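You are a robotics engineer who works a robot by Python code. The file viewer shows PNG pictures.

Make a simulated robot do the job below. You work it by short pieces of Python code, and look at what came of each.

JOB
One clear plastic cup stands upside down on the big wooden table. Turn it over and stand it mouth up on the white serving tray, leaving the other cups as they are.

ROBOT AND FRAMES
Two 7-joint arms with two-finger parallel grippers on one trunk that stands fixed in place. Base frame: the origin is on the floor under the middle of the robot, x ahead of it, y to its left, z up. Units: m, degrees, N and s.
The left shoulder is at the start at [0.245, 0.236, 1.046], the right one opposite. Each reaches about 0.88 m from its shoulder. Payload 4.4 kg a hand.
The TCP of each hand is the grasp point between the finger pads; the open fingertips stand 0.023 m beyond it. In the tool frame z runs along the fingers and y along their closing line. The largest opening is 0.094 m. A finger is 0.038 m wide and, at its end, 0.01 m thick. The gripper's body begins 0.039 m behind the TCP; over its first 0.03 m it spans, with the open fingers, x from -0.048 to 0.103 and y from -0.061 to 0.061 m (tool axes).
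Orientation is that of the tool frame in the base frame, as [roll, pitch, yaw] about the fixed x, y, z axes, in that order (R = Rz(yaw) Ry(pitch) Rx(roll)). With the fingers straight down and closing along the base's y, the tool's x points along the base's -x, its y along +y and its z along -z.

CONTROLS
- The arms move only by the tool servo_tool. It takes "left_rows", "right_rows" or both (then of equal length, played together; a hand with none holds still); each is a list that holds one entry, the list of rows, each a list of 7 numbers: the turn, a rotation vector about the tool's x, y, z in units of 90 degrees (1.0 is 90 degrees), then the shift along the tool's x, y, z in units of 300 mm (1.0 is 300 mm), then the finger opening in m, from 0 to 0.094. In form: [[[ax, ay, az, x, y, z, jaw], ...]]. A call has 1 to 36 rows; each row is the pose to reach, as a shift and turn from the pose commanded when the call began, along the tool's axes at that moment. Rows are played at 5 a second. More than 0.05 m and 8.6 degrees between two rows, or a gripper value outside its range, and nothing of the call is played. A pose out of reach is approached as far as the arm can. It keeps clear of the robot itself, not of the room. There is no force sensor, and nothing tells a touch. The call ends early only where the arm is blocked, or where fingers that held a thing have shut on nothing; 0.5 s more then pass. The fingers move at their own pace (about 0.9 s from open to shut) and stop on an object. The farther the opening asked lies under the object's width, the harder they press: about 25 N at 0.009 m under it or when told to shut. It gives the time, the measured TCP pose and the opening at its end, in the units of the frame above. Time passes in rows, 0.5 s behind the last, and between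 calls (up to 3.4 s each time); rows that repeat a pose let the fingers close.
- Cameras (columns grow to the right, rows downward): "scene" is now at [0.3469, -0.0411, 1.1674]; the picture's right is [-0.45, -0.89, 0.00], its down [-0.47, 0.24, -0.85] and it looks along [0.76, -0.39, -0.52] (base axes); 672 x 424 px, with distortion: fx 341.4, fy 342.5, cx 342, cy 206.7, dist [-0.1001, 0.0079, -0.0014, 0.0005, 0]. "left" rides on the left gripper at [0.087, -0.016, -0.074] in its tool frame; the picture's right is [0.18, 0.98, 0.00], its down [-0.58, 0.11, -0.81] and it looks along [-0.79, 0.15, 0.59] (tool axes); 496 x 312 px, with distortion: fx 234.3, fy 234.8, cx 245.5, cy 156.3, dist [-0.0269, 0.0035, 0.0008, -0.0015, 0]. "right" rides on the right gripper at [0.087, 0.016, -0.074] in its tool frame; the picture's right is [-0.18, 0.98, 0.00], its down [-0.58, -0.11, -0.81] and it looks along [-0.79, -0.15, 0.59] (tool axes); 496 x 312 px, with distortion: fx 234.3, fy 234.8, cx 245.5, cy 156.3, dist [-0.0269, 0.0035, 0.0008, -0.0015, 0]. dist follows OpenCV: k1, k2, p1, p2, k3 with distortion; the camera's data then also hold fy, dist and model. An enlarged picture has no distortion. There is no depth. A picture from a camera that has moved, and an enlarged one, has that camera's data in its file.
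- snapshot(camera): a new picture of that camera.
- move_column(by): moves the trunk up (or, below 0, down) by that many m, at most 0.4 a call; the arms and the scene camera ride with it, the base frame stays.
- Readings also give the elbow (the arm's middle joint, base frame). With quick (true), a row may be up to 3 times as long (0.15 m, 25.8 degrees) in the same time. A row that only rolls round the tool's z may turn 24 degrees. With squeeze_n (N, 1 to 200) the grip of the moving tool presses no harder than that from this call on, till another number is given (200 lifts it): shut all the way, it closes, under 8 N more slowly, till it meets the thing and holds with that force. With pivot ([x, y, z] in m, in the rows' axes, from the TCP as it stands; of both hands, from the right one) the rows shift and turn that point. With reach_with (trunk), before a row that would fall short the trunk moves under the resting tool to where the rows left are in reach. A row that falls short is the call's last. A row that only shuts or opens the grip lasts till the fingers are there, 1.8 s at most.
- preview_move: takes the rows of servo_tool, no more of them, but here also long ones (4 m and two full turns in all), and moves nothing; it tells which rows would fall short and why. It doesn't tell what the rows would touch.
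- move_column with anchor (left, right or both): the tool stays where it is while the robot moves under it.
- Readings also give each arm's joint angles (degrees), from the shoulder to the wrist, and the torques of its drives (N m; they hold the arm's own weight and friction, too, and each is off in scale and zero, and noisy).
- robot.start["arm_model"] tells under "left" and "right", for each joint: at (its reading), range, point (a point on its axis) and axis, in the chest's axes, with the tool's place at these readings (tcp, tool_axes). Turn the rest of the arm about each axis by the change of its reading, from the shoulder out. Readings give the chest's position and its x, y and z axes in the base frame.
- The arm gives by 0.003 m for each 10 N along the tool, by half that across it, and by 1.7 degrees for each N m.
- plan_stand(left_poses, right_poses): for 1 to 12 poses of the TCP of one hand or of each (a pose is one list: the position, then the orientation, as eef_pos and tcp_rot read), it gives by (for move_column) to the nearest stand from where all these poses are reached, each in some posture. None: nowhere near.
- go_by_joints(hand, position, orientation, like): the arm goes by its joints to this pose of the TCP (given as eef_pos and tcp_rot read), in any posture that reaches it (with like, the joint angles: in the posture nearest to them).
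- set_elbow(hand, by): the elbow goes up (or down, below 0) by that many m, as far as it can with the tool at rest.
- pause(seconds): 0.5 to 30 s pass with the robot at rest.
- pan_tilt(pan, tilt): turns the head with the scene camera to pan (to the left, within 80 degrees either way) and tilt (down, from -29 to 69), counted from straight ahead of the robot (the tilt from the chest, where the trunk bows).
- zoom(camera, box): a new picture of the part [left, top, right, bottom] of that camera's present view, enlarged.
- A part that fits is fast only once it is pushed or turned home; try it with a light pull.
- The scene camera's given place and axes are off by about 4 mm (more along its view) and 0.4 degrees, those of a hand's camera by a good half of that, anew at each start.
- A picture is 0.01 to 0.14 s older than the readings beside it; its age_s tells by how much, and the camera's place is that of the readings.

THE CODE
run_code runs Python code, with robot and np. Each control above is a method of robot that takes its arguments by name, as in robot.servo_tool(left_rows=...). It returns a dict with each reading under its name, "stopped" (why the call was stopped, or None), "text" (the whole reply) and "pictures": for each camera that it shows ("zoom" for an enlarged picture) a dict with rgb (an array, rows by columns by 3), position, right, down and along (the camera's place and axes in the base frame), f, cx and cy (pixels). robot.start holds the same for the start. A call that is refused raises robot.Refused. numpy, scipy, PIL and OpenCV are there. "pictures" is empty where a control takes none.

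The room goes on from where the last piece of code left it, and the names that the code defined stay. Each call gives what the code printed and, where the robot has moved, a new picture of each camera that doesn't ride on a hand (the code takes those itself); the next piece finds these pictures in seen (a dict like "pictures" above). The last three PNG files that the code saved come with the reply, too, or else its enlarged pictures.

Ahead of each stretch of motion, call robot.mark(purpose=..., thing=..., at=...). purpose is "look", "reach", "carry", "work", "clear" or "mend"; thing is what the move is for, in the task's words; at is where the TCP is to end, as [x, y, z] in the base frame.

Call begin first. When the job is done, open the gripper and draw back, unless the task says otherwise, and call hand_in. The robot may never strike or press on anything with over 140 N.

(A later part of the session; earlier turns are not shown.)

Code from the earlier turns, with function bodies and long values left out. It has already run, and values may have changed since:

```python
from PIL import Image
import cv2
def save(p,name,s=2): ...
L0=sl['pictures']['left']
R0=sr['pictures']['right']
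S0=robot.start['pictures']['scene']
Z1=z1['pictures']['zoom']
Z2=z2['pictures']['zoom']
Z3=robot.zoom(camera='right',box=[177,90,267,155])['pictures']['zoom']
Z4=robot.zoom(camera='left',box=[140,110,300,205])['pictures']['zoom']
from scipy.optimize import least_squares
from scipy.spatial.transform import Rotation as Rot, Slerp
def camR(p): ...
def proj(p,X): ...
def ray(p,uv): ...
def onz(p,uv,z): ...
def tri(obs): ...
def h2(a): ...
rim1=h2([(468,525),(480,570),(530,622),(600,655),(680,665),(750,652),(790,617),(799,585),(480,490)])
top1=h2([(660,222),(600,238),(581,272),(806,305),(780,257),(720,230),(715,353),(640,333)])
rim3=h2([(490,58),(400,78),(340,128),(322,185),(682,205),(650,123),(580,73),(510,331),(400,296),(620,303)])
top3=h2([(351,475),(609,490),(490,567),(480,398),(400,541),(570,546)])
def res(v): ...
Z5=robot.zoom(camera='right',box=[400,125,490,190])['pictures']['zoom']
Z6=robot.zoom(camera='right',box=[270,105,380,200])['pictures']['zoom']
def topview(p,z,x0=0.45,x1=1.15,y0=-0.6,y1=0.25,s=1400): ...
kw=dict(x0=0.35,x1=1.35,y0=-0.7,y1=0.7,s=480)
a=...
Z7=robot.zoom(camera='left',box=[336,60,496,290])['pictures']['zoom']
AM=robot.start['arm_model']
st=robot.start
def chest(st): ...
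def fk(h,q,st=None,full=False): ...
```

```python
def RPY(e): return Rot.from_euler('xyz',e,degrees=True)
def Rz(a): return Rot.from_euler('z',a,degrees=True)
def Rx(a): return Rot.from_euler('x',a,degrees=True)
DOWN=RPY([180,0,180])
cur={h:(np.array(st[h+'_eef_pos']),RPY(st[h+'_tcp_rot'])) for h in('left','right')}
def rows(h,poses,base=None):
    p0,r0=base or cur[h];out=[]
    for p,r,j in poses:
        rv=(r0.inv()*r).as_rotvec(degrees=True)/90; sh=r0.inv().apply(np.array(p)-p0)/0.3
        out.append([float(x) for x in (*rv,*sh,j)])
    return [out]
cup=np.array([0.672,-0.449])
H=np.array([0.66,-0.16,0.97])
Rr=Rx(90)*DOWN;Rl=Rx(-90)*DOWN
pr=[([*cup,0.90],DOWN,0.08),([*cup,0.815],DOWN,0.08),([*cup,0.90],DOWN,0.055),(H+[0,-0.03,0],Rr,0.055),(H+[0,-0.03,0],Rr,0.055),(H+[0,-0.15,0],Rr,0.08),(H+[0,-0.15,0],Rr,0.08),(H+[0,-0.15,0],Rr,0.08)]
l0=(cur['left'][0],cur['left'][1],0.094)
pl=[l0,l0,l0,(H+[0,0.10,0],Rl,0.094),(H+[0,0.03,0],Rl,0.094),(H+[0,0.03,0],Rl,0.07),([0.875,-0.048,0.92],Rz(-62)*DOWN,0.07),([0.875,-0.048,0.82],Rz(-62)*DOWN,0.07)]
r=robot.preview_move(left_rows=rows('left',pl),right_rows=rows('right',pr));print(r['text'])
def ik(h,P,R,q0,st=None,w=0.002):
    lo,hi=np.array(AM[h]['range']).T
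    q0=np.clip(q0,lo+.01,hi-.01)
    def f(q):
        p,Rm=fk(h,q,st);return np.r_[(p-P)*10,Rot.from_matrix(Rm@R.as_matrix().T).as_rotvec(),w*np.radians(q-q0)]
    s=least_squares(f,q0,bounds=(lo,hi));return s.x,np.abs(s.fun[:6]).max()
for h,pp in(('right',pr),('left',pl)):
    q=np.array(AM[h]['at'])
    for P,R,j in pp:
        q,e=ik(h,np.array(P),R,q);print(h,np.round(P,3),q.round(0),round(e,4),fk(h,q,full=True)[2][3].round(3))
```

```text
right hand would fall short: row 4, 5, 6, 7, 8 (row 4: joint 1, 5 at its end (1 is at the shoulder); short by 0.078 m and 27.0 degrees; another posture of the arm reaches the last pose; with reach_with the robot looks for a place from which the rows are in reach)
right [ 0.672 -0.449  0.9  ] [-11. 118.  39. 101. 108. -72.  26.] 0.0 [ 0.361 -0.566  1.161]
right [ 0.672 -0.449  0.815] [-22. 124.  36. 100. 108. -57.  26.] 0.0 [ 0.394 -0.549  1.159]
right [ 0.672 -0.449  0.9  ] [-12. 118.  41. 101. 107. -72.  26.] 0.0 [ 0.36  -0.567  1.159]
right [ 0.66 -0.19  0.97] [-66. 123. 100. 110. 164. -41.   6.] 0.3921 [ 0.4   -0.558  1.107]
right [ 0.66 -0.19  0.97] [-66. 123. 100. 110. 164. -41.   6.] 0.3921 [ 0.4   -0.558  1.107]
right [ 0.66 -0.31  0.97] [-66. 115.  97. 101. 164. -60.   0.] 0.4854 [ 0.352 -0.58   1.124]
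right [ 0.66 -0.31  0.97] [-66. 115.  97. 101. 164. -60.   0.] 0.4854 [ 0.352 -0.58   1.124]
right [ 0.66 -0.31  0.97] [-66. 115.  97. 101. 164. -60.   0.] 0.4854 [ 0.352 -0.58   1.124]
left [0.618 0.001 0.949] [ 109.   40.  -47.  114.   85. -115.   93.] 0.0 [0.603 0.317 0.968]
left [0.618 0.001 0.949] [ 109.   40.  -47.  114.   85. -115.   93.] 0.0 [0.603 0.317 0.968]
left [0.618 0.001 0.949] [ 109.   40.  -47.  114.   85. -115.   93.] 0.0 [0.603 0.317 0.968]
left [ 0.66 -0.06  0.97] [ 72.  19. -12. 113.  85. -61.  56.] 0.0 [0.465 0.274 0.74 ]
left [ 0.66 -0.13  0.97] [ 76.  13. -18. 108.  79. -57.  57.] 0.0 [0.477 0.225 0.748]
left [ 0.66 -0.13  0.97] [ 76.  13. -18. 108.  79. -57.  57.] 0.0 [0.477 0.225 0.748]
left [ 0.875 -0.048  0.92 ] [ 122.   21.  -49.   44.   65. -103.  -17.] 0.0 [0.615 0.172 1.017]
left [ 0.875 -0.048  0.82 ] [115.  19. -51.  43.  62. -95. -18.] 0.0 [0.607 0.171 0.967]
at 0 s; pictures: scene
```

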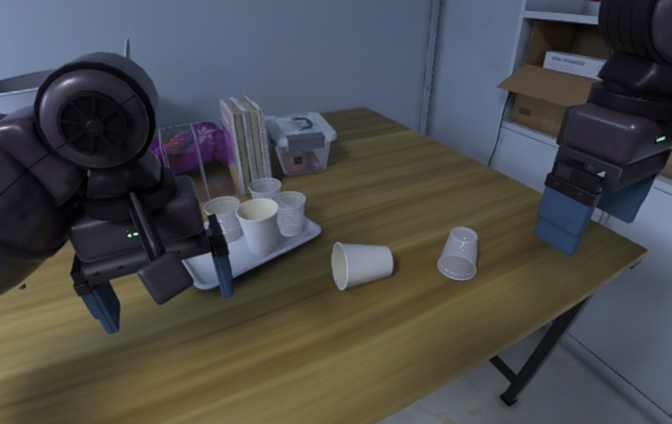

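```python
def jac(h,q,st=None):
    st=st or robot.start
    m=AM[h];R=np.eye(3);t=np.zeros(3);pts=[];ax=[]
    for i in range(7):
        p=np.array(m['point'][i]);a=np.array(m['axis'][i]);a=a/np.linalg.norm(a)
        pts.append(R@p+t);ax.append(R@a)
        Ri=cv2.Rodrigues(a*np.radians(q[i]-m['at'][i]))[0]
        t=R@(p-Ri@p)+t;R=R@Ri
    cp,cR=chest(st)
    P=cp+cR@(R@np.array(m['tcp'])+t);Rt=cR@R@np.array(m['tool_axes']).T
    pts=cp+np.array(pts)@cR.T;ax=np.array(ax)@cR.T
    J=np.vstack([np.cross(ax,P-pts).T,ax.T])
    return P,Rt,J,pts
def dik(h,P,R,q,st=None,n=30):
    lo,hi=np.array(AM[h]['range']).T;q=np.array(q,float);Rm=R.as_matrix()
    for _ in range(n):
        p,Rt,J,pts=jac(h,q,st)
        e=np.r_[P-p,Rot.from_matrix(Rm@Rt.T).as_rotvec()]
        if np.abs(e).max()<1e-4:break
        free=np.ones(7,bool)
        for k in range(3):
            Jf=J*free
            dq=np.degrees(Jf.T@np.linalg.solve(Jf@Jf.T+1e-5*np.eye(6),e))
            bad=((q<=lo)&(dq<0))|((q>=hi)&(dq>0))
            if not bad.any():break
            free&=~bad
        dq*=min(1,15/np.abs(dq).max());q=np.clip(q+dq,lo,hi)
    return q,np.abs(e).max(),pts
def family(h,P,R,N=40,st=None):
    lo,hi=np.array(AM[h]['range']).T;rng=np.random.default_rng(0);out=[]
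    for i in range(N):
        q,e,pts=dik(h,np.array(P),R,rng.uniform(lo,hi),st,n=60)
        if e<1e-3: out.append((pts[3].round(2),q.round(0)))
    return sorted(out,key=lambda a:(np.sign(a[1][5]),a[0][2]))
np.set_printoptions(suppress=True,linewidth=160)
for H in (np.array([0.66,-0.16,0.97]),np.array([0.58,-0.05,1.02])):
  for h,P,R in(('right',H+[0,-0.03,0],Rr),('left',H+[0,0.03,0],Rl)):
    print(h,H)
    for a in family(h,P,R): print('  ',*a)
```

```text
right [ 0.66 -0.16  0.97]
code9:28: RuntimeWarning: divide by zero encountered in scalar divide
  dq*=min(1,15/np.abs(dq).max());q=np.clip(q+dq,lo,hi)
   [ 0.44 -0.26  0.72] [  68.   12.   33.  114.   99. -105.   54.]
   [ 0.42 -0.33  0.72] [ 63.  22.  25. 114. 105. -93.  51.]
   [ 0.45 -0.22  0.73] [  72.    7.   38.  115.   95. -112.   55.]
   [ 0.41 -0.38  0.73] [ 60.  31.  18. 114. 111. -83.  48.]
   [ 0.45 -0.2   0.73] [  74.    4.   41.  115.   93. -115.   55.]
   [ 0.39 -0.52  0.84] [ 55.  60.  -2. 114. 136. -57.  30.]
   [ 0.39 -0.53  0.85] [ 56.  63.  -4. 114. 140. -55.  27.]
   [ 0.39 -0.57  0.95] [ 61.  80. -22. 114. 164. -46.   6.]
   [ 0.41 -0.57  1.07] [  98.   94.  -72.  115. -164.  -46.  -24.]
   [ 0.41 -0.57  1.07] [  99.   94.  -72.  116. -164.  -46.  -25.]
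   [ 0.41 -0.57  1.07] [  98.   94.  -72.  115. -164.  -46.  -25.]
   [ 0.41 -0.57  1.07] [  99.   94.  -73.  116. -164.  -46.  -25.]
   [ 0.42 -0.56  1.1 ] [ 118.   95.  -95.  116. -157.  -48.  -32.]
   [ 0.41 -0.55  1.1 ] [ -66.  125.   89.  107. -159.  -50.  -29.]
   [ 0.43 -0.28  0.72] [  66.   16.   30.  114.  -79.  100. -127.]
   [ 0.45 -0.2   0.73] [  74.    4.   41.  115.  -87.  115. -125.]
   [ 0.45 -0.21  0.73] [  73.    6.   39.  115.  -86.  113. -125.]
   [ 0.45 -0.23  0.73] [  71.    8.   37.  115.  -84.  110. -125.]
   [ 0.41 -0.37  0.73] [  60.   29.   19.  114.  -70.   85. -131.]
   [ 0.39 -0.52  0.83] [  55.   59.   -1.  114.  -45.   57. -149.]
   [ 0.39 -0.54  0.86] [  56.   65.   -6.  114.  -38.   53. -155.]
   [ 0.39 -0.57  0.94] [  60.   78.  -20.  114.  -19.   46. -172.]
   [ 0.4  -0.58  1.01] [ 71.  88. -38. 115.  -1.  44. 172.]
   [ 0.4  -0.58  1.01] [ 71.  88. -38. 115.  -1.  44. 172.]
   [ 0.41 -0.55  1.1 ] [-66. 125.  89. 107.  21.  50. 151.]
   [ 0.42 -0.53  1.14] [-36. 128.  54. 108.  35.  54. 140.]
   [ 0.43 -0.55  1.14] [ 139.   93. -120.  115.   31.   51.  140.]
left [ 0.66 -0.16  0.97]
   [0.39 0.05 0.75] [ 73. -19.   8. 108.  59. -89.  44.]
   [0.38 0.03 0.76] [ 74. -23.  12. 108.  56. -93.  41.]
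   [0.38 0.03 0.76] [ 74. -23.  12. 108.  56. -93.  41.]
   [0.39 0.04 0.76] [ 73. -21.  10. 108.  57. -92.  42.]
   [0.53 0.3  0.8 ] [ 83.  30. -33. 108.  89. -38.  60.]
   [0.56 0.35 0.89] [ 95.  42. -51. 109. 105. -20.  55.]
   [0.57 0.36 0.89] [ 95.  43. -52. 109. 106. -19.  54.]
   [0.57 0.36 0.92] [ 99.  45. -57. 109. 114. -14.  49.]
   [0.58 0.36 0.92] [100.  46. -58. 109. 116. -13.  47.]
   [0.59 0.37 0.97] [108.  50. -70. 109. 164.  -7.   5.]
   [0.59 0.37 0.99] [ 112.   51.  -74.  109. -164.   -7.  -26.]
   [0.59 0.37 0.99] [ 112.   51.  -74.  109. -164.   -7.  -26.]
   [0.6  0.37 1.04] [ 120.   52.  -85.  109. -120.  -12.  -65.]
   [0.6  0.36 1.07] [ 126.   52.  -93.  109. -109.  -17.  -74.]
   [0.41 0.1  0.74] [  72.  -10.    1.  108. -116.   82. -132.]
   [0.45 0.18 0.74] [  74.    6.  -12.  108. -106.   65. -126.]
   [0.4  0.06 0.75] [  73.  -17.    7.  108. -120.   88. -135.]
   [0.38 0.03 0.76] [  74.  -22.   11.  108. -124.   93. -138.]
   [0.53 0.32 0.82] [  85.   32.  -36.  108.  -89.   35. -120.]
   [0.59 0.37 0.97] [ 108.   50.  -69.  109.  -20.    7. -172.]
   [0.59 0.37 0.97] [ 108.   50.  -69.  109.  -20.    7. -172.]
   [0.6  0.37 1.03] [118.  52. -82. 109.  52.  10. 121.]
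   [0.6  0.3  1.18] [ 147.   47. -120.  109.   90.   38.   99.]
right [ 0.58 -0.05  1.02]
   [ 0.42 -0.13  0.73] [  72.   -7.   27.  133.   83. -109.   67.]
   [ 0.42 -0.35  0.73] [ 63.  27.   7. 133.  97. -72.  67.]
   [ 0.43 -0.1   0.74] [  75.  -11.   31.  134.   81. -115.   67.]
   [ 0.42 -0.37  0.74] [ 62.  31.   5. 133.  99. -67.  67.]
   [ 0.43 -0.1   0.74] [  75.  -11.   31.  134.   81. -115.   67.]
   [ 0.43 -0.47  0.81] [ 63.  51.  -6. 133. 110. -46.  60.]
   [ 0.43 -0.51  0.85] [ 64.  60. -12. 133. 117. -38.  55.]
   [ 0.43 -0.53  0.9 ] [ 67.  68. -19. 133. 127. -30.  46.]
   [ 0.44 -0.56  0.99] [ 80.  82. -38. 134. 161. -20.  15.]
   [ 0.44 -0.56  1.  ] [ 81.  82. -39. 134. 164. -20.  12.]
   [ 0.44 -0.56  1.06] [  99.   89.  -62.  135. -164.  -20.  -19.]
   [ 0.44 -0.56  1.06] [  99.   89.  -62.  135. -164.  -20.  -19.]
   [ 0.44 -0.56  1.06] [  99.   89.  -62.  135. -164.  -20.  -19.]
   [ 0.44 -0.55  1.08] [ 108.   90.  -72.  135. -154.  -21.  -29.]
   [ 0.42 -0.54  1.1 ] [ -66.  128.   99.  127. -153.  -25.  -31.]
   [ 0.44 -0.55  1.12] [ 124.   91.  -92.  135. -141.  -24.  -42.]
   [ 0.42 -0.25  0.71] [  66.   11.   15.  133.  -90.   89. -112.]
   [ 0.42 -0.24  0.71] [  66.   10.   16.  133.  -90.   90. -112.]
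   [ 0.43 -0.13  0.73] [  73.   -7.   28.  133.  -97.  110. -113.]
   [ 0.43 -0.1   0.74] [  75.  -11.   31.  134.  -99.  115. -113.]
   [ 0.43 -0.5   0.84] [  64.   57.  -10.  133.  -66.   40. -123.]
   [ 0.44 -0.56  1.  ] [  81.   82.  -39.  134.  -16.   20. -168.]
   [ 0.44 -0.56  1.01] [  83.   83.  -42.  134.  -12.   19. -172.]
   [ 0.44 -0.56  1.04] [ 91.  87. -52. 134.   5.  19. 172.]
   [ 0.44 -0.56  1.04] [ 91.  87. -52. 134.   5.  19. 172.]
   [ 0.42 -0.54  1.1 ] [-66. 128.  99. 127.  27.  25. 149.]
   [ 0.43 -0.53  1.13] [-49. 128.  81. 127.  39.  28. 139.]
   [ 0.45 -0.54  1.13] [ 133.   91. -102.  135.   44.   26.  133.]
left [ 0.58 -0.05  1.02]
   [0.44 0.26 0.72] [ 68.  16.  -5. 131.  80. -70.  71.]
   [0.39 0.09 0.73] [  70.  -14.   12.  131.   68. -101.   62.]
   [0.39 0.06 0.75] [  72.  -19.   16.  131.   65. -107.   60.]
   [0.38 0.04 0.75] [  73.  -22.   18.  131.   64. -110.   58.]
   [0.38 0.03 0.76] [  73.  -23.   19.  131.   63. -110.   58.]
   [0.47 0.35 0.77] [ 71.  33. -15. 131.  85. -53.  74.]
   [0.52 0.48 1.01] [103.  70. -61. 132. 142.  -5.  33.]
   [0.52 0.48 1.01] [104.  70. -62. 132. 147.  -4.  28.]
   [0.52 0.48 1.01] [103.  70. -62. 132. 145.  -5.  30.]
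   [0.53 0.48 1.02] [105.  71. -64. 132. 164.  -4.  11.]
   [0.53 0.48 1.03] [ 108.   71.  -68.  132. -164.   -4.  -21.]
   [0.53 0.48 1.03] [ 108.   71.  -68.  132. -164.   -4.  -20.]
   [0.53 0.48 1.05] [ 113.   72.  -73.  133. -129.   -6.  -55.]
   [0.5  0.48 1.06] [ -66.  144.  104.  125. -147.  -11.  -37.]
   [0.53 0.48 1.07] [ 119.   73.  -80.  133. -113.   -9.  -70.]
   [0.5  0.44 1.18] [ -29.  147.   62.  125. -100.  -31.  -73.]
   [0.5  0.44 1.18] [ -29.  147.   62.  125. -100.  -31.  -73.]
   [0.4  0.11 0.72] [  69.   -9.    9.  131. -110.   97. -116.]
   [0.43 0.21 0.72] [  68.    7.   -1.  131. -103.   79. -111.]
   [0.45 0.28 0.73] [  69.   19.   -7.  131.  -99.   67. -108.]
   [0.38 0.04 0.76] [  73.  -22.   18.  131. -117.  110. -122.]
   [0.49 0.42 0.83] [  77.   46.  -25.  131.  -90.   37. -105.]
   [0.53 0.48 1.02] [ 106.   71.  -65.  132.  -13.    4. -172.]
   [0.53 0.48 1.02] [ 106.   71.  -65.  132.  -13.    4. -172.]
   [0.53 0.48 1.03] [107.  71. -66. 132.   4.   4. 172.]
   [0.53 0.48 1.05] [113.  73. -74. 133.  53.   6. 124.]
   [0.5  0.48 1.06] [-66. 144. 104. 125.  32.  11. 143.]
   [0.5  0.48 1.07] [-64. 144. 101. 125.  39.  12. 138.]
at 0 s; pictures: none, as the robot has not moved
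```

```python
import warnings;warnings.filterwarnings('ignore')
def lin(a,b,n):
    sl=Slerp([0,1],Rot.concatenate([a[1],b[1]]))
    return [(np.array(a[0])*(1-t)+np.array(b[0])*t,sl(t),a[2]*(1-t)+b[2]*t) for t in np.linspace(0,1,n+1)[1:]]
def sim(h,q,way,st=None,n=12,verbose=True):
    P,Rt=fk(h,q,st);a=(P,Rot.from_matrix(Rt),0.09)
    for b in way:
        zmin=9;em=0
        for p in lin(a,b,n):
            q,e,pts=dik(h,p[0],p[1],q,st);zmin=min(zmin,pts[3][2]);em=max(em,e)
        if verbose: print('  ',h,np.round(b[0],3),q.round(0),'err %.4f'%em,'elbow',pts[3].round(2),'min %.2f'%zmin)
        a=b
    return q
H=np.array([0.58,-0.06,1.02])
wr=[([*cup,0.91],DOWN,0.08),([*cup,0.82],DOWN,0.08),([*cup,0.87],DOWN,0.055),(H+[0,-0.03,0],Rr,0.055),(H+[0,-0.12,0],Rr,0.08)]
sim('right',np.array(AM['right']['at']),wr)
fam=family('right',[*cup,0.91],DOWN,N=60)
for a in fam:
    if a[1][5]<0: print(*a)
wl=[(H+[0,0.10,0],Rl,0.094),(H+[0,0.035,0],Rl,0.094),([0.875,-0.048,0.90],Rz(-62)*DOWN,0.07),([0.875,-0.048,0.82],Rz(-62)*DOWN,0.07)]
sim('left',np.array(AM['left']['at']),wl)
```

```text
right [ 0.672 -0.449  0.91 ] [  8. 124.  17. 102. 114. -67.  23.] err 0.0001 elbow [ 0.36 -0.55  1.19] min 1.03
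   right [ 0.672 -0.449  0.82 ] [-10. 130.  19. 100. 116. -51.  22.] err 0.0001 elbow [ 0.41 -0.53  1.19] min 1.19
   right [ 0.672 -0.449  0.87 ] [  0. 126.  17. 102. 115. -60.  23.] err 0.0000 elbow [ 0.38 -0.54  1.2 ] min 1.19
   right [ 0.58 -0.09  1.02] [-66. 137. 116. 129. 164. -11.  21.] err 0.0767 elbow [ 0.47 -0.51  1.08] min 1.08
   right [ 0.58 -0.18  1.02] [-66. 131. 119. 128. 164. -17.  25.] err 0.1325 elbow [ 0.44 -0.53  1.1 ] min 1.09
[ 0.38 -0.57  0.93] [  56.   76.    6.  105.   78. -115.   28.]
[ 0.59 -0.13  0.95] [ 117.    4.   83.  107.  -79. -111.  -82.]
[ 0.37 -0.59  0.98] [  55.   83.    1.  105.   84. -107.   30.]
[ 0.36 -0.59  1.01] [  56.   89.   -4.  105.   88. -101.   30.]
[ 0.36 -0.59  1.01] [  56.   89.   -5.  105.   88. -100.   30.]
[ 0.36 -0.59  1.09] [ 74. 102. -34. 106.  98. -86.  29.]
[ 0.36 -0.59  1.11] [ 83. 104. -45. 107.  99. -84.  29.]
[ 0.36 -0.58  1.13] [-52. 115.  86. 100. 101. -79.  27.]
[ 0.35 -0.58  1.13] [-66. 115. 100. 100.  99. -80.  27.]
[ 0.35 -0.58  1.13] [-57. 115.  91. 100. 100. -79.  27.]
[ 0.36 -0.58  1.14] [ 138.  105. -105.  107.  100.  -78.   28.]
[ 0.36 -0.58  1.15] [ 153.  105. -121.  107.  101.  -76.   28.]
[ 0.36 -0.58  1.15] [ 156.  105. -125.  107.  101.  -76.   28.]
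[ 0.36 -0.58  1.15] [ 162.  104. -132.  107.  101.  -75.   28.]
[ 0.59 -0.12  1.16] [ 149.   10.  118.  107. -102.  -74.  -81.]
[ 0.59 -0.12  1.16] [ 149.   10.  118.  107. -102.  -75.  -81.]
[ 0.36 -0.58  1.16] [ 168.  103. -139.  106.  102.  -74.   27.]
[ 0.36 -0.56  1.17] [ -1. 120.  29. 101. 110. -71.  25.]
[ 0.38 -0.52  1.24] [ 13. 133.   3. 102. 124. -58.  18.]
   left [0.58 0.04 1.02] [ 65.  34.  -4. 133.  94. -59.  69.] err 0.0000 elbow [0.44 0.38 0.75] min 0.75
   left [ 0.58  -0.025  1.02 ] [ 71.  28. -13. 131.  83. -57.  73.] err 0.0001 elbow [0.47 0.33 0.75] min 0.75
   left [ 0.875 -0.048  0.9  ] [123.  23. -57.  45.  71. -99. -16.] err 0.0001 elbow [0.62 0.18 1.02] min 0.78
   left [ 0.875 -0.048  0.82 ] [117.  21. -59.  43.  69. -92. -17.] err 0.0000 elbow [0.61 0.18 0.98] min 0.98
at 0 s; pictures: none, as the robot has not moved
```

```python
def ik_elbow(h,P,R,q0,ez,st=None):
    lo,hi=np.array(AM[h]['range']).T;q0=np.clip(np.array(q0,float),lo+.01,hi-.01);Rm=R.as_matrix()
    def f(q):
        p,Rt,J,pts=jac(h,q,st);return np.r_[(p-P)*10,Rot.from_matrix(Rt@Rm.T).as_rotvec(),(pts[3][2]-ez)*0.3]
    s=least_squares(f,q0,bounds=(lo,hi));return s.x,np.abs(s.fun).max()
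def jpath(h,qa,qb,st=None,ext=0.023,n=9):
    for t in np.linspace(0,1,n):
        q=np.array(qa)*(1-t)+np.array(qb)*t;P,Rt,J,pts=jac(h,q,st)
        print('  %.2f'%t,P.round(3),'z',Rt[:,2].round(2),'y',Rt[:,1].round(2),'tip',(P+Rt[:,2]*ext).round(3),'elbow',pts[3].round(2))
cup=np.array([0.672,-0.449])
qA,e=ik_elbow('right',np.array([*cup,0.885]),DOWN,[56,80,3,105,82,-110,29],0.95);print(qA.round(1),e)
jpath('right',AM['right']['at'],qA)
qB=sim('right',qA,[([*cup,0.82],DOWN,0.08),([*cup,0.88],DOWN,0.08)])
H=np.array([0.60,-0.07,1.0])
qC,e=ik_elbow('right',H+[0,-0.03,0],Rr,[67,68,-19,133,127,-30,46],0.89);print(qC.round(1),e)
jpath('right',qB,qC,ext=0.065)
sim('right',qC,[(H+[0,-0.11,0],Rr,0.08)])
qD,e=ik_elbow('left',H+[0,0.10,0],Rl,[85,55,-40,132,100,-25,60],0.90);print(qD.round(1),e)
jpath('left',AM['left']['at'],qD)
qE=sim('left',qD,[(H+[0,0.035,0],Rl,0.08)])
qF,e=ik_elbow('left',np.array([0.875,-0.048,0.90]),Rz(-62)*DOWN,[123,23,-57,45,71,-99,-16],1.0);print(qF.round(1),e)
jpath('left',qE,qF,ext=0.07)
```

```text
[  53.2   79.3    2.   105.2   79.6 -107.2   28.9] 3.318832063342684e-14
  0.00 [ 0.464 -0.365  1.015] z [-0. -0. -1.] y [ 0.  1. -0.] tip [ 0.464 -0.365  0.992] elbow [ 0.28 -0.62  1.03]
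  0.12 [ 0.493 -0.376  1.008] z [ 0.01  0.03 -1.  ] y [0.01 1.   0.04] tip [ 0.493 -0.375  0.985] elbow [ 0.28 -0.61  1.02]
  0.25 [ 0.522 -0.388  0.997] z [ 0.02  0.06 -1.  ] y [0.02 1.   0.06] tip [ 0.522 -0.386  0.974] elbow [ 0.29 -0.61  1.  ]
  0.38 [ 0.549 -0.4    0.984] z [ 0.03  0.08 -1.  ] y [0.03 1.   0.08] tip [ 0.55  -0.398  0.961] elbow [ 0.3  -0.61  0.99]
  0.50 [ 0.576 -0.411  0.968] z [ 0.03  0.08 -1.  ] y [0.03 1.   0.08] tip [ 0.577 -0.409  0.945] elbow [ 0.31 -0.6   0.98]
  0.62 [ 0.602 -0.422  0.95 ] z [ 0.03  0.08 -1.  ] y [0.03 1.   0.08] tip [ 0.603 -0.42   0.927] elbow [ 0.33 -0.6   0.97]
  0.75 [ 0.627 -0.432  0.929] z [ 0.02  0.06 -1.  ] y [0.03 1.   0.06] tip [ 0.627 -0.431  0.906] elbow [ 0.34 -0.59  0.96]
  0.88 [ 0.65  -0.441  0.907] z [ 0.01  0.04 -1.  ] y [0.02 1.   0.04] tip [ 0.65  -0.44   0.885] elbow [ 0.35 -0.59  0.96]
  1.00 [ 0.672 -0.449  0.885] z [ 0. -0. -1.] y [0. 1. 0.] tip [ 0.672 -0.449  0.862] elbow [ 0.37 -0.58  0.95]
   right [ 0.672 -0.449  0.82 ] [  49.   76.   -1.  104.   74. -102.   27.] err 0.0000 elbow [ 0.36 -0.58  0.92] min 0.92
   right [ 0.672 -0.449  0.88 ] [  53.   79.    2.  105.   79. -107.   29.] err 0.0000 elbow [ 0.37 -0.58  0.95] min 0.92
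[ 63.6  67.6 -16.9 128.9 133.5 -34.2  37.1] 1.1102230246251565e-14
  0.00 [ 0.672 -0.449  0.88 ] z [ 0. -0. -1.] y [-0.  1.  0.] tip [ 0.672 -0.449  0.815] elbow [ 0.37 -0.58  0.95]
  0.12 [ 0.678 -0.393  0.875] z [ 0.06  0.19 -0.98] y [-0.08  0.98  0.19] tip [ 0.682 -0.381  0.811] elbow [ 0.37 -0.58  0.94]
  0.25 [ 0.678 -0.337  0.877] z [ 0.09  0.39 -0.92] y [-0.15  0.92  0.37] tip [ 0.684 -0.312  0.817] elbow [ 0.38 -0.57  0.93]
  0.38 [ 0.672 -0.283  0.887] z [ 0.1   0.57 -0.82] y [-0.2   0.82  0.54] tip [ 0.678 -0.246  0.834] elbow [ 0.38 -0.57  0.92]
  0.50 [ 0.661 -0.233  0.903] z [ 0.08  0.73 -0.68] y [-0.22  0.68  0.7 ] tip [ 0.666 -0.186  0.859] elbow [ 0.39 -0.56  0.92]
  0.62 [ 0.646 -0.189  0.924] z [ 0.05  0.85 -0.52] y [-0.22  0.52  0.83] tip [ 0.649 -0.134  0.89 ] elbow [ 0.4  -0.56  0.91]
  0.75 [ 0.63  -0.153  0.949] z [ 0.02  0.94 -0.35] y [-0.17  0.35  0.92] tip [ 0.632 -0.092  0.926] elbow [ 0.4  -0.55  0.9 ]
  0.88 [ 0.614 -0.123  0.975] z [ 0.    0.99 -0.17] y [-0.1   0.17  0.98] tip [ 0.615 -0.059  0.964] elbow [ 0.41 -0.54  0.9 ]
  1.00 [ 0.6 -0.1  1. ] z [-0.  1.  0.] y [0. 0. 1.] tip [ 0.6   -0.035  1.   ] elbow [ 0.42 -0.54  0.89]
   right [ 0.6  -0.18  1.  ] [ 49.  69.   0. 126. 143. -46.  30.] err 0.0000 elbow [ 0.36 -0.56  0.88] min 0.88
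[ 77.   63.8 -32.3 129.2 120.7 -24.7  48. ] 5.929701174522961e-12
  0.00 [0.618 0.001 0.95 ] z [-0. -0. -1.] y [0. 1. 0.] tip [0.618 0.001 0.927] elbow [0.6  0.32 0.97]
  0.12 [ 0.607 -0.004  0.938] z [-0.11 -0.2  -0.97] y [ 0.07  0.98 -0.2 ] tip [ 0.605 -0.008  0.915] elbow [0.59 0.34 0.95]
  0.25 [ 0.596 -0.008  0.933] z [-0.19 -0.38 -0.9 ] y [ 0.1   0.91 -0.41] tip [ 0.592 -0.017  0.913] elbow [0.58 0.37 0.94]
  0.38 [ 0.587 -0.011  0.936] z [-0.25 -0.56 -0.79] y [ 0.1  0.8 -0.6] tip [ 0.582 -0.024  0.918] elbow [0.57 0.39 0.92]
  0.50 [ 0.582 -0.011  0.944] z [-0.28 -0.71 -0.65] y [ 0.08  0.65 -0.75] tip [ 0.575 -0.027  0.929] elbow [0.55 0.41 0.91]
  0.62 [ 0.58  -0.007  0.957] z [-0.26 -0.83 -0.48] y [ 0.05  0.49 -0.87] tip [ 0.574 -0.026  0.946] elbow [0.53 0.44 0.91]
  0.75 [0.583 0.001 0.971] z [-0.21 -0.93 -0.31] y [ 0.02  0.32 -0.95] tip [ 0.578 -0.02   0.964] elbow [0.51 0.46 0.9 ]
  0.88 [0.59  0.013 0.986] z [-0.12 -0.98 -0.15] y [-0.    0.15 -0.99] tip [ 0.587 -0.009  0.983] elbow [0.49 0.48 0.9 ]
  1.00 [0.6  0.03 1.  ] z [ 0. -1. -0.] y [-0. -0. -1.] tip [0.6   0.007 1.   ] elbow [0.47 0.5  0.9 ]
   left [ 0.6   -0.035  1.   ] [ 91.  60. -48. 127. 108. -15.  61.] err 0.0000 elbow [0.53 0.46 0.93] min 0.90
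[ 119.8   20.   -45.8   44.7   60.7 -102.9  -17.6] 4.490940952450728e-12
  0.00 [ 0.6   -0.035  1.   ] z [ 0. -1. -0.] y [ 0. -0. -1.] tip [ 0.6   -0.105  1.   ] elbow [0.53 0.46 0.93]
  0.12 [ 0.657 -0.054  0.984] z [ 0.03 -0.99 -0.15] y [ 0.24  0.16 -0.96] tip [ 0.66  -0.123  0.973] elbow [0.55 0.43 0.93]
  0.25 [ 0.713 -0.067  0.968] z [ 0.08 -0.95 -0.31] y [ 0.44  0.32 -0.84] tip [ 0.719 -0.133  0.946] elbow [0.57 0.39 0.93]
  0.38 [ 0.765 -0.076  0.951] z [ 0.13 -0.87 -0.48] y [ 0.58  0.46 -0.67] tip [ 0.774 -0.136  0.918] elbow [0.58 0.36 0.94]
  0.50 [ 0.809 -0.078  0.935] z [ 0.17 -0.75 -0.64] y [ 0.67  0.56 -0.48] tip [ 0.821 -0.131  0.891] elbow [0.6  0.32 0.94]
  0.62 [ 0.843 -0.076  0.92 ] z [ 0.18 -0.6  -0.78] y [ 0.73  0.61 -0.3 ] tip [ 0.856 -0.118  0.866] elbow [0.61 0.28 0.95]
  0.75 [ 0.866 -0.069  0.909] z [ 0.16 -0.42 -0.89] y [ 0.79  0.6  -0.14] tip [ 0.878 -0.098  0.846] elbow [0.61 0.25 0.97]
  0.88 [ 0.877 -0.059  0.901] z [ 0.1  -0.21 -0.97] y [ 0.84  0.55 -0.03] tip [ 0.884 -0.074  0.833] elbow [0.61 0.21 0.98]
  1.00 [ 0.875 -0.048  0.9  ] z [-0. -0. -1.] y [0.88 0.47 0.  ] tip [ 0.875 -0.048  0.83 ] elbow [0.61 0.17 1.  ]
at 0 s; pictures: none, as the robot has not moved
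```

```python
robot.mark(purpose='reach',thing='upside-down clear plastic cup',at=[0.672,-0.449,0.818])
r=robot.go_by_joints(hand='right',position=[0.672,-0.449,0.885],orientation=[180,0,180],like=[float(x) for x in qA])
print(r['text']);st=r
R1=robot.snapshot(camera='right')['pictures']['right'];save(R1,'R1.png')
Z8=robot.zoom(camera='right',box=[150,0,330,113])['pictures']['zoom'];save(Z8,'Z8.png')
```

```text
clock: 2.6
left_eef_pos: [0.6181, 0.0014, 0.9491]
left_tcp_rot: [179.9, -0.1, -179.9]
left_gripper_width: 0.0941
left_joint angles: [109.0, 40.3, -47.2, 114.0, 85.1, -115.1, 93.0]
left_joint torques: [18.29, 3.32, 4.78, 0.25, -0.03, 0.39, 0.35]
left_elbow: [0.603, 0.318, 0.9676]
right_eef_pos: [0.6719, -0.449, 0.8859]
right_tcp_rot: [-179.9, 0.0, 180.0]
right_gripper_width: 0.0942
right_joint angles: [53.1, 83.0, -1.2, 105.3, 82.4, -103.2, 29.5]
right_joint torques: [13.75, 18.35, 10.18, 0.89, -0.06, -0.08, -0.12]
right_elbow: [0.364, -0.5895, 0.9723]
trunk travel left (down, up): [-0.061, 0.328]
chest position: [0.1947, -0.0004, 1.0526]
chest axes: [[0.7716, 0.0001, -0.6361], [-0.0001, 1.0, 0.0], [0.6361, 0.0, 0.7716]]
head pan, tilt: [-26.8, 31.5]
at 3 s; pictures: scene, R1.png, Z8.png
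```

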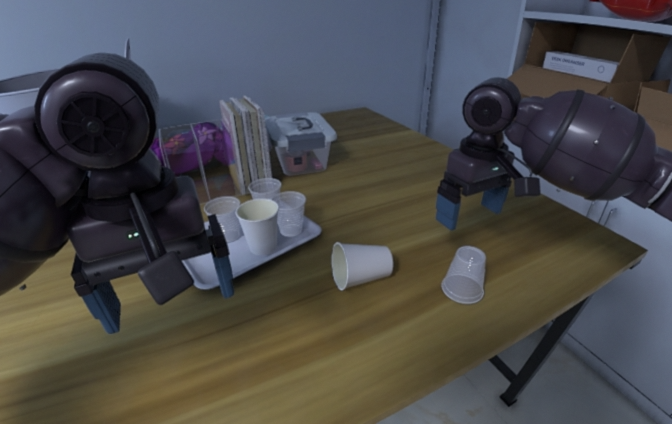

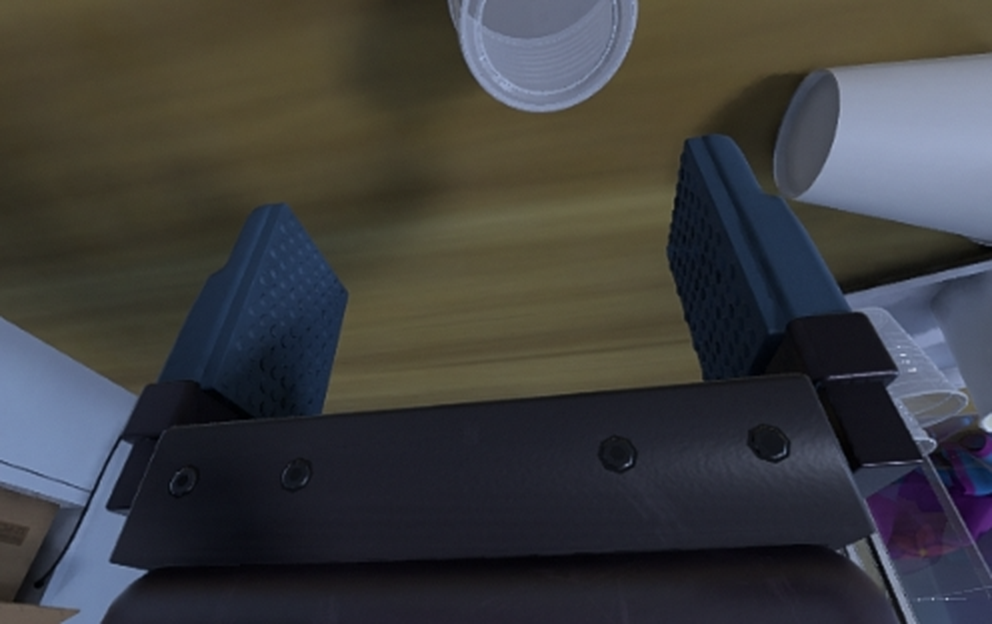

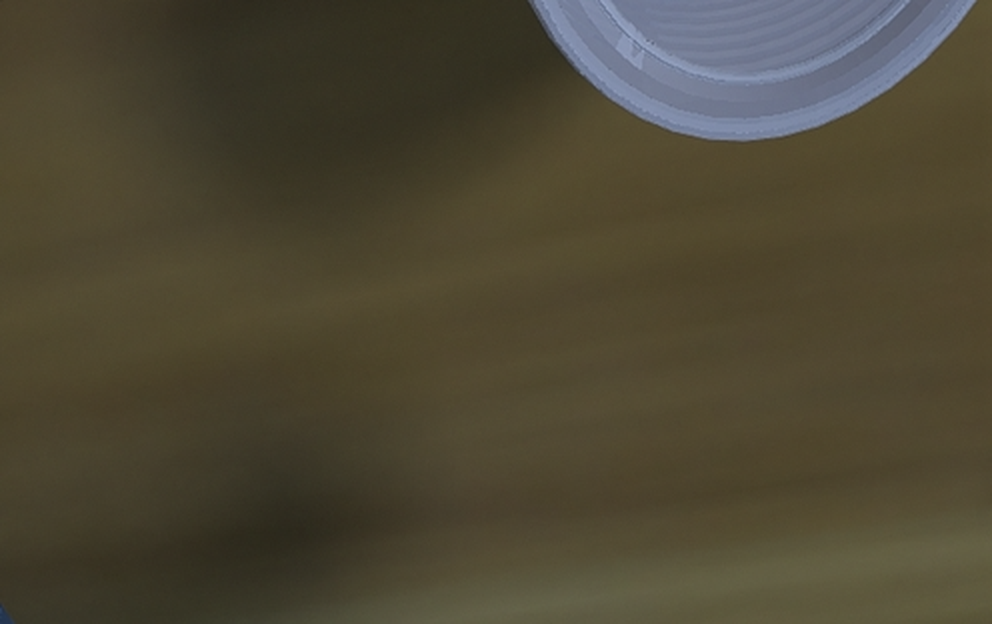

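```python
S1=seen['scene']
Z9=robot.zoom(camera='scene',box=[405,225,525,325])['pictures']['zoom'];save(Z9,'Z9.png')
Z10=robot.zoom(camera='right',box=[215,0,335,60])['pictures']['zoom'];save(Z10,'Z10.png')
S1b=robot.snapshot(camera='scene')['pictures']['scene'];save(S1b,'S1.png')
for p in (Z8,Z9,Z10,R1): print({k:v for k,v in p.items() if k!='rgb'})
```

```text
{'position': array([ 0.5831, -0.4331,  0.9572]), 'right': array([ 0.1822,  0.9832, -0.0024]), 'down': array([ 0.581 , -0.1057,  0.807 ]), 'along': array([ 0.7933, -0.1484, -0.5905]), 'f': 632.3, 'cx': 262.3, 'cy': 428.3, 'age_s': 0.078}
{'position': array([ 0.3465, -0.041 ,  1.1681]), 'right': array([-0.4516, -0.8922,  0.0001]), 'down': array([-0.4658,  0.2357, -0.8529]), 'along': array([ 0.761 , -0.3852, -0.5221]), 'f': 1370.8, 'cx': -175.1, 'cy': -73.6, 'age_s': 0.086}
{'position': array([ 0.5831, -0.4331,  0.9572]), 'right': array([ 0.1822,  0.9832, -0.0024]), 'down': array([ 0.581 , -0.1057,  0.807 ]), 'along': array([ 0.7933, -0.1484, -0.5905]), 'f': 952.9, 'cx': 124.7, 'cy': 673.6, 'age_s': 0.078}
{'position': array([ 0.5828, -0.4335,  0.9575]), 'right': array([ 0.1821,  0.9833, -0.0022]), 'down': array([ 0.5808, -0.1057,  0.8072]), 'along': array([ 0.7935, -0.1483, -0.5903]), 'f': 234.3, 'cx': 245.5, 'cy': 156.3, 'fy': 234.8, 'dist': array([-0.0269,  0.0035,  0.0008, -0.0015,  0.    ]), 'model': 'radial', 'age_s': 0.078}
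at 3 s; pictures: Z9.png, Z10.png, S1.png
```

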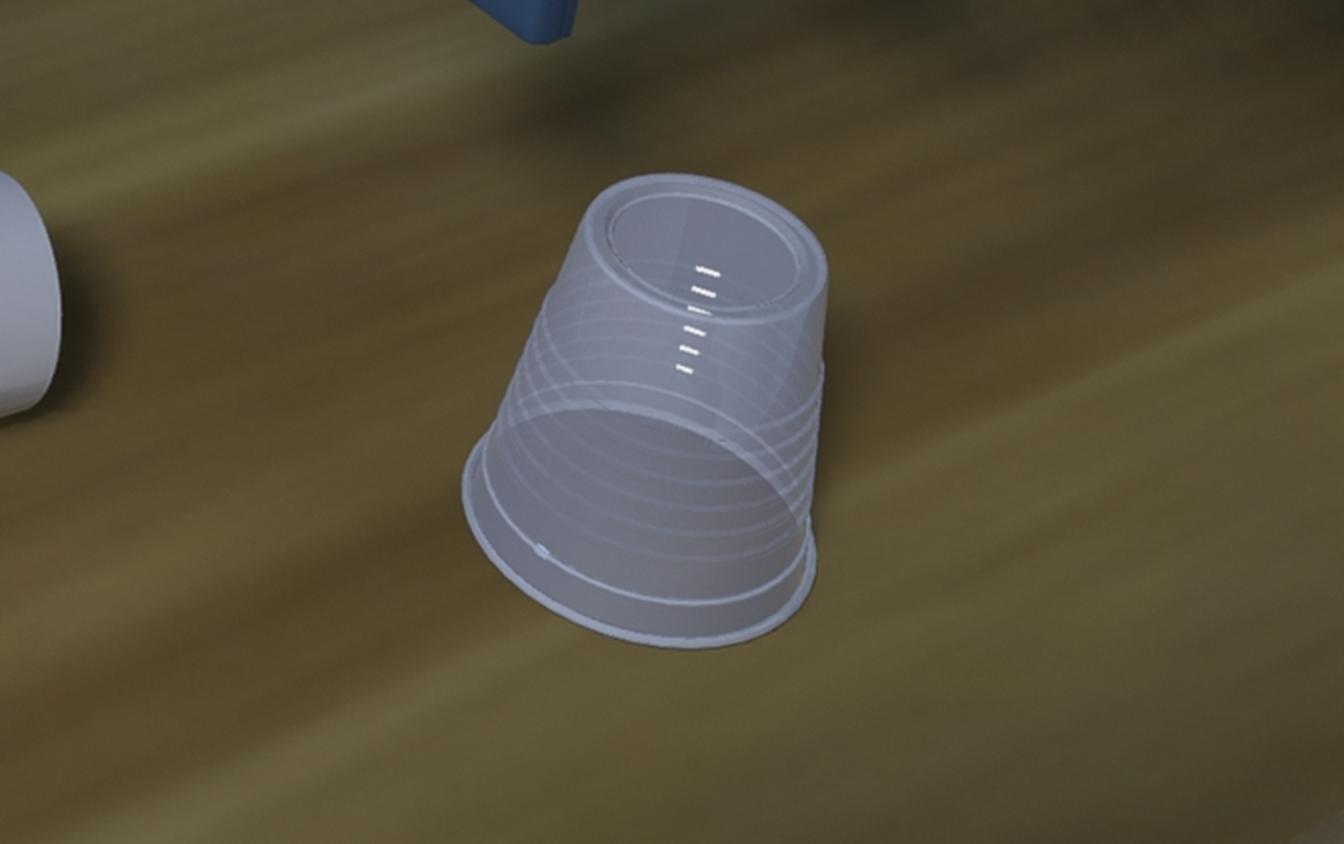

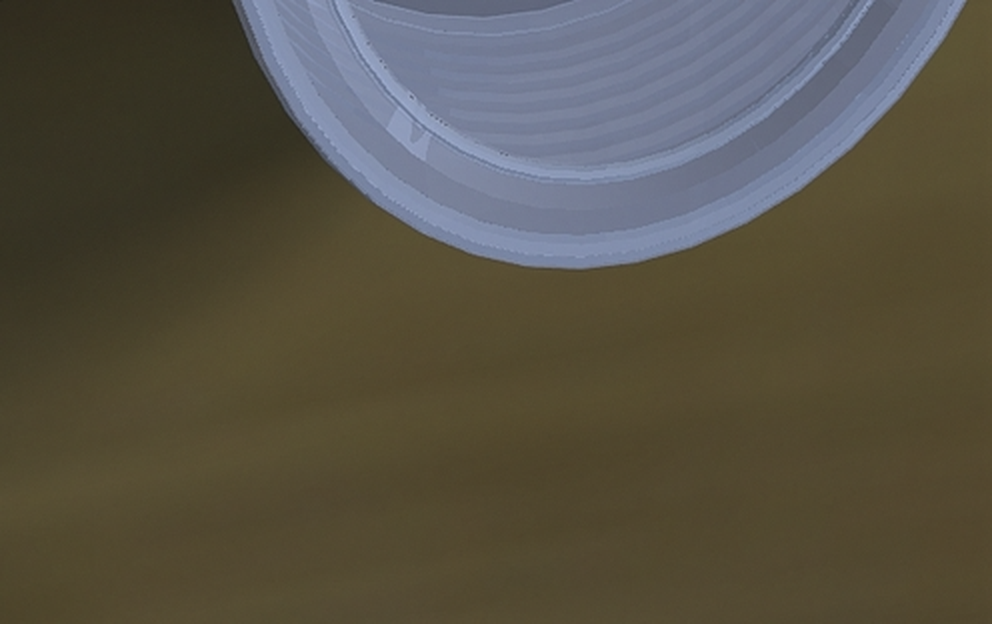

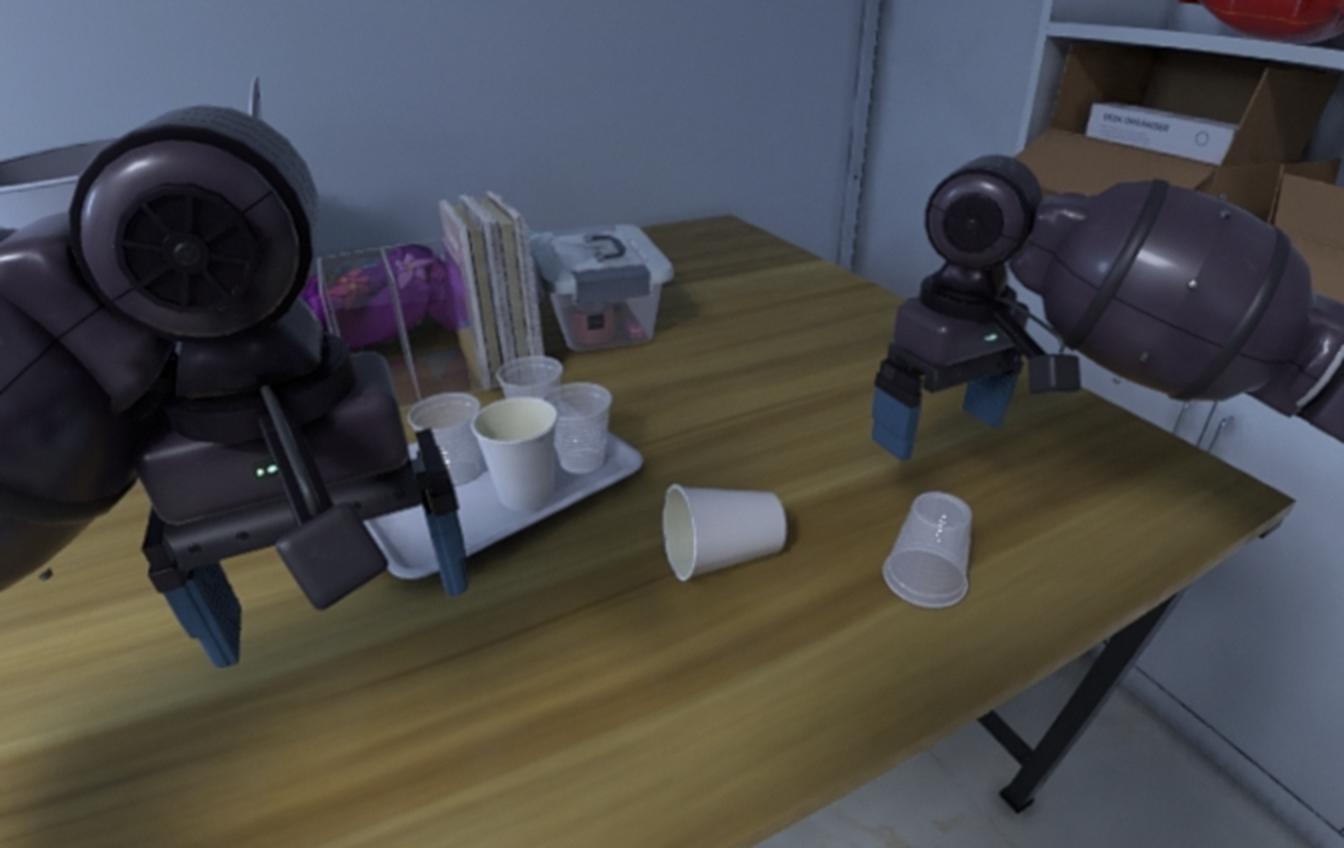

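```python
rim9=h2([(462,490),(475,543),(530,599),(600,635),(690,650),(760,635),(800,605),(816,562),(476,448),(590,401),(700,425)])
top9=h2([(668,173),(608,187),(585,222),(828,272),(800,215),(735,183),(748,325),(650,302)])
topR1=h2([(459,20),(468,60),(500,100),(545,112),(590,98),(622,62),(637,12)])
top10=h2([(240,0),(280,95),(370,201),(470,254),(580,269),(690,247),(800,190),(900,100),(966,0)])
rimR1=h2([(530,41),(490,30),(570,29)])
def adj(p,d):
    R=camR(p).T;q=dict(p);q['position']=p['position']+R@d[:3]
    R2=R@Rot.from_rotvec(d[3:]).as_matrix();q['right'],q['down'],q['along']=R2.T;return q
def circ_res(p,pts,c,n,r):
    n=np.array(n,float);n/=np.linalg.norm(n);u=np.cross(n,[1,0.1,0.2]);u/=np.linalg.norm(u);v=np.cross(n,u)
    t=np.linspace(0,2*np.pi,181);C=proj(p,np.array(c)+r*(np.outer(np.cos(t),u)+np.outer(np.sin(t),v)))
    a=C[:-1];d=C[1:]-a;o=[]
    for x in pts:
        s=np.clip(((x-a)*d).sum(1)/(d*d).sum(1),0,1);e=x-(a+s[:,None]*d);k=np.argmin((e*e).sum(1))
        o.append(np.linalg.norm(e[k])*np.sign(d[k,0]*e[k,1]-d[k,1]*e[k,0]))
    return np.array(o)/p['f']*((np.array(c)-p['position'])@p['along'])
sS=np.r_[.003,.003,.008,np.radians([.35]*3)];sH=sS*0.55
def res(v):
    z,R,h,r,x0,y0,x1,y1,hx,hy=v[:10];dS,dR,dL=v[10:16]*sS,v[16:22]*sH,v[22:28]*sH;o=[];up=[0,0,1]
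    for p,d,pts,c,rr in((Z1,dS,rim1,[x0,y0,z+.001],R),(Z1,dS,top1,[x0,y0,z+h],r),(Z3,dR,rim3,[x0,y0,z+.001],R),(Z3,dR,top3,[x0,y0,z+h],r),
        (Z9,dS,rim9,[x1,y1,z+.001],R),(Z9,dS,top9,[x1,y1,z+h],r),(R1,dR,topR1,[x1,y1,z+h],r),(Z10,dR,top10,[x1,y1,z+h],r)):
        o+=list(circ_res(adj(p,d),pts,c,up,rr)/0.0006)
    for p,d,uv in((Z4,dL,(817.5,507.5)),(Z5,dR,(683,468.5))):
        o+=list((proj(adj(p,d),[hx,hy,z])[0]-h2(uv))/p['f']/0.002)
    return np.r_[o,v[10:]]
s=least_squares(res,np.r_[0.75,.035,.072,.023,.672,-.449,.625,-.425,1.005,.137,np.zeros(18)],x_scale=np.r_[[.003]*10,[1]*18])
print(s.x[:10].round(4),s.x[10:].round(1),np.abs(s.fun).max(),np.sqrt(np.diag(np.linalg.inv(s.jac.T@s.jac)))[:10].round(4))
BA=s.x
Z11=robot.zoom(camera='right',box=[370,20,496,130])['pictures']['zoom'];save(Z11,'Z11.png')
Z12=robot.zoom(camera='scene',box=[420,165,530,240])['pictures']['zoom'];save(Z12,'Z12.png')
```

```text
[ 0.7712  0.0343  0.072   0.0221  0.6612 -0.4443  0.6175 -0.4181  0.9942  0.1218] [ 3.7 -3.3  0.6  0.1  0.8 -0.9  4.3 -3.2 -0.5 -7.1 -3.9 -0.7 -2.4  1.3  0.1 -1.4 -2.6  0.5] 14.46605708141835 [0.0031 0.0002 0.0005 0.0002 0.0034 0.0016 0.0032 0.0015 0.0058 0.003 ]
at 3 s; pictures: Z11.png, Z12.png
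```

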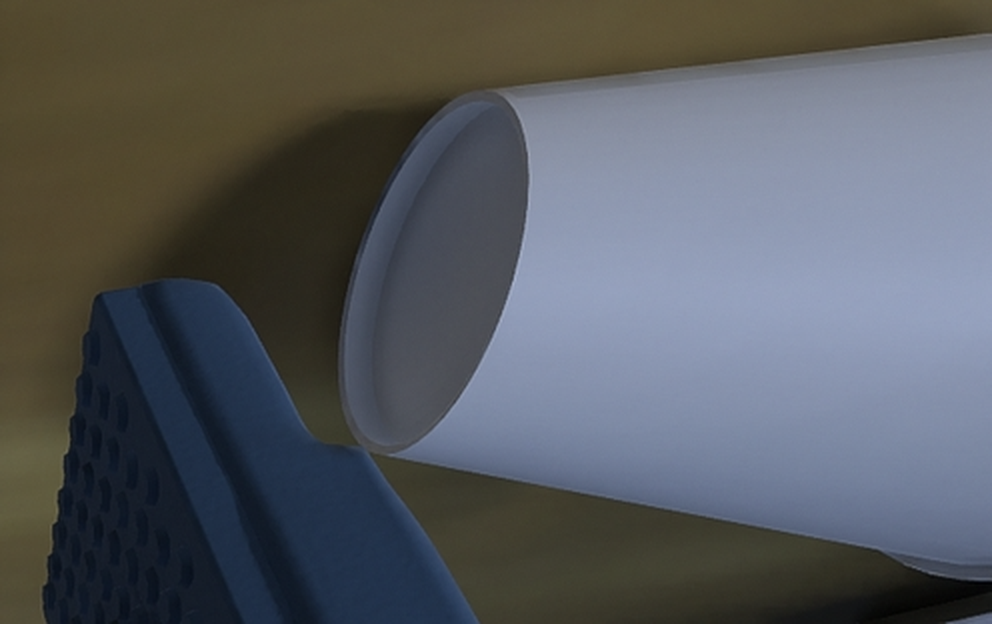

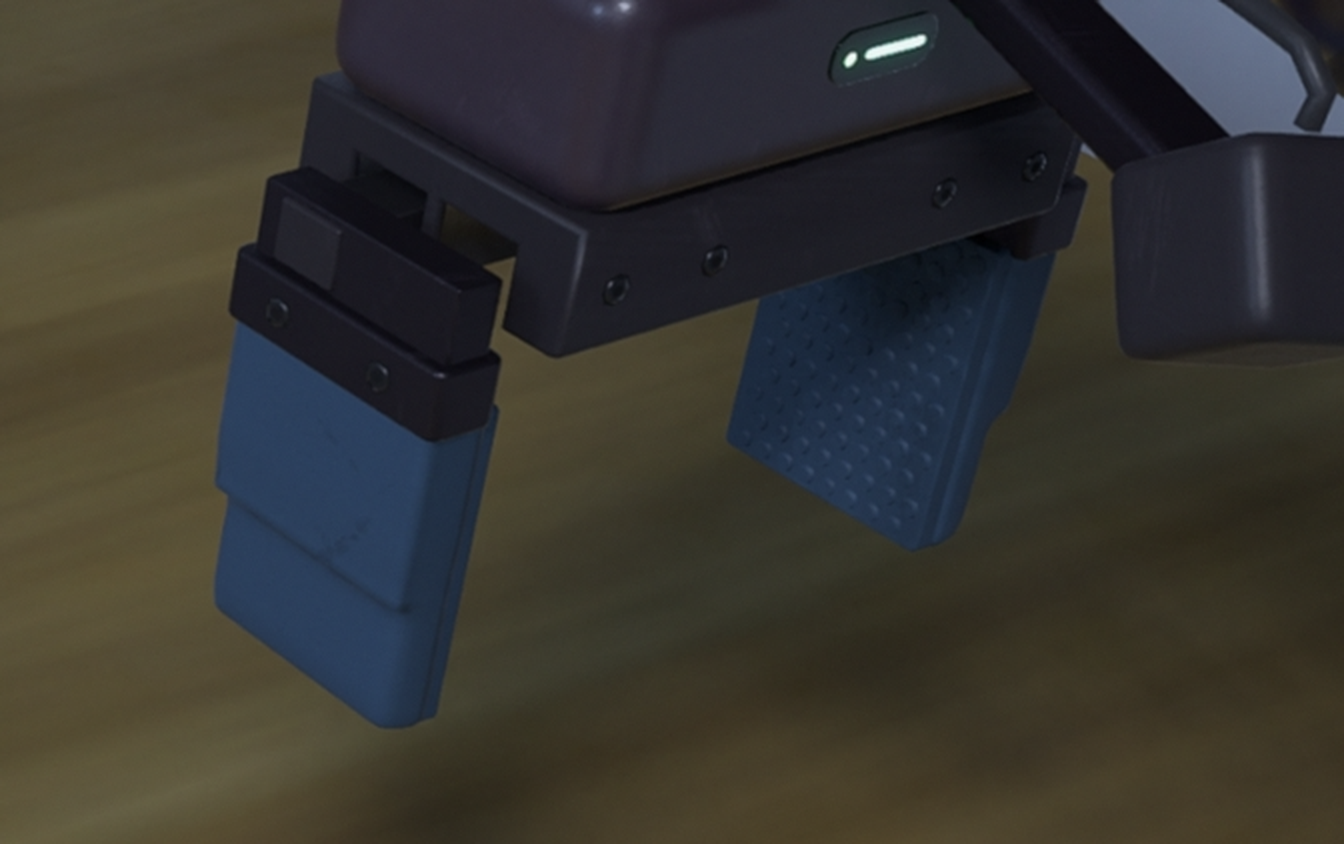

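```python
rr_=robot.snapshot(camera='right');print(rr_['text'][:300])
R2=rr_['pictures']['right'];save(R2,'R2.png')
print(np.abs(robot.zoom(camera='right',box=[215,0,335,60])['pictures']['zoom']['rgb'].astype(int)-Z10['rgb']).mean())
pc11=h2([(487,89),(515,108),(529,180),(515,290),(470,385),(420,440),(388,455),(352,432),(338,370),(355,260),(400,170),(450,103)])
pc6=h2([(285,80),(288,110),(283,180),(275,240),(269,260),(265,225),(270,160),(277,110)])
tcpR=(np.array(st['right_eef_pos']),RPY(st['right_tcp_rot']))
def T(t,x): return t[0]+t[1].apply(x)
def res(v):
    z,R,h,r,x0,y0,x1,y1,hx,hy=v[:10];dS,dR,dL=v[10:16]*sS,v[16:22]*sH,v[22:28]*sH;o=[];up=[0,0,1]
    for p,d,pts,c,rr in((Z1,dS,rim1,[x0,y0,z+.001],R),(Z1,dS,top1,[x0,y0,z+h],r),(Z3,dR,rim3,[x0,y0,z+.001],R),(Z3,dR,top3,[x0,y0,z+h],r),
        (Z9,dS,rim9,[x1,y1,z+.001],R),(Z9,dS,top9,[x1,y1,z+h],r),(Z10,dR,top10,[x1,y1,z+h],r)):
        o+=list(circ_res(adj(p,d),pts,c,up,rr)/0.001)
    for p,d,uv in((Z4,dL,(817.5,507.5)),(Z5,dR,(683,468.5))):
        o+=list((proj(adj(p,d),[hx,hy,z])[0]-h2(uv))/p['f']/0.002)
    px,py,prr,az,el=v[28:33];n=[np.cos(el)*np.cos(az),np.cos(el)*np.sin(az),np.sin(el)]
    for p,pts in((Z11,pc11),(Z6,pc6)): o+=list(circ_res(adj(p,dR),pts,[px,py,z+prr*np.cos(el)],n,prr)/0.001)
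    for X,uv in(([-.019,-.047,.023],(727,441)),([.019,-.047,.023],(912,550)),([.019,.047,.023],(436,716))):
        o+=list((proj(adj(Z12,dS),T(tcpR,X))[0]-h2(uv))/Z12['f']*0.57/0.001)
    for X,uv in(([-.019,-.047,.023],(348,292)),([.019,-.047,.023],(284,203)),([.019,.047,.023],(686,139)),([-.019,.047,.023],(668,252))):
        o+=list((proj(adj(R1,dR),T(tcpR,X))[0]-h2(uv))/R1['f']*0.13/0.001)
    return np.r_[o,v[10:28]]
s=least_squares(res,np.r_[0.75,.035,.072,.023,.672,-.449,.62,-.425,1.005,.137,np.zeros(18),0.75,-0.35,0.027,1.4,0.15],x_scale=np.r_[[.003]*10,[1]*18,.003,.003,.003,.1,.1])
print(s.x[:10].round(4),s.x[10:28].round(1),s.x[28:].round(3),np.abs(s.fun).max(),np.sqrt(np.diag(np.linalg.inv(s.jac.T@s.jac)))[:10].round(4),sep='\n')
BA=s.x
```

```text
taken
6.055600789219741
[ 0.7503  0.0354  0.0744  0.0228  0.672  -0.4475  0.6256 -0.4184  1.015   0.1401]
[ 1.1 -0.5  0.2  0.4  0.4  0.1  1.1 -0.4  1.4  1.1 -0.4  0.9  0.  -0.3  0.1  0.4  0.  -0. ]
[ 0.724 -0.323  0.026  1.42   0.137]
1.3898133785524893
[0.0011 0.0003 0.0006 0.0003 0.0009 0.0007 0.0008 0.0006 0.0037 0.0026]
at 3 s; pictures: R2.png
```

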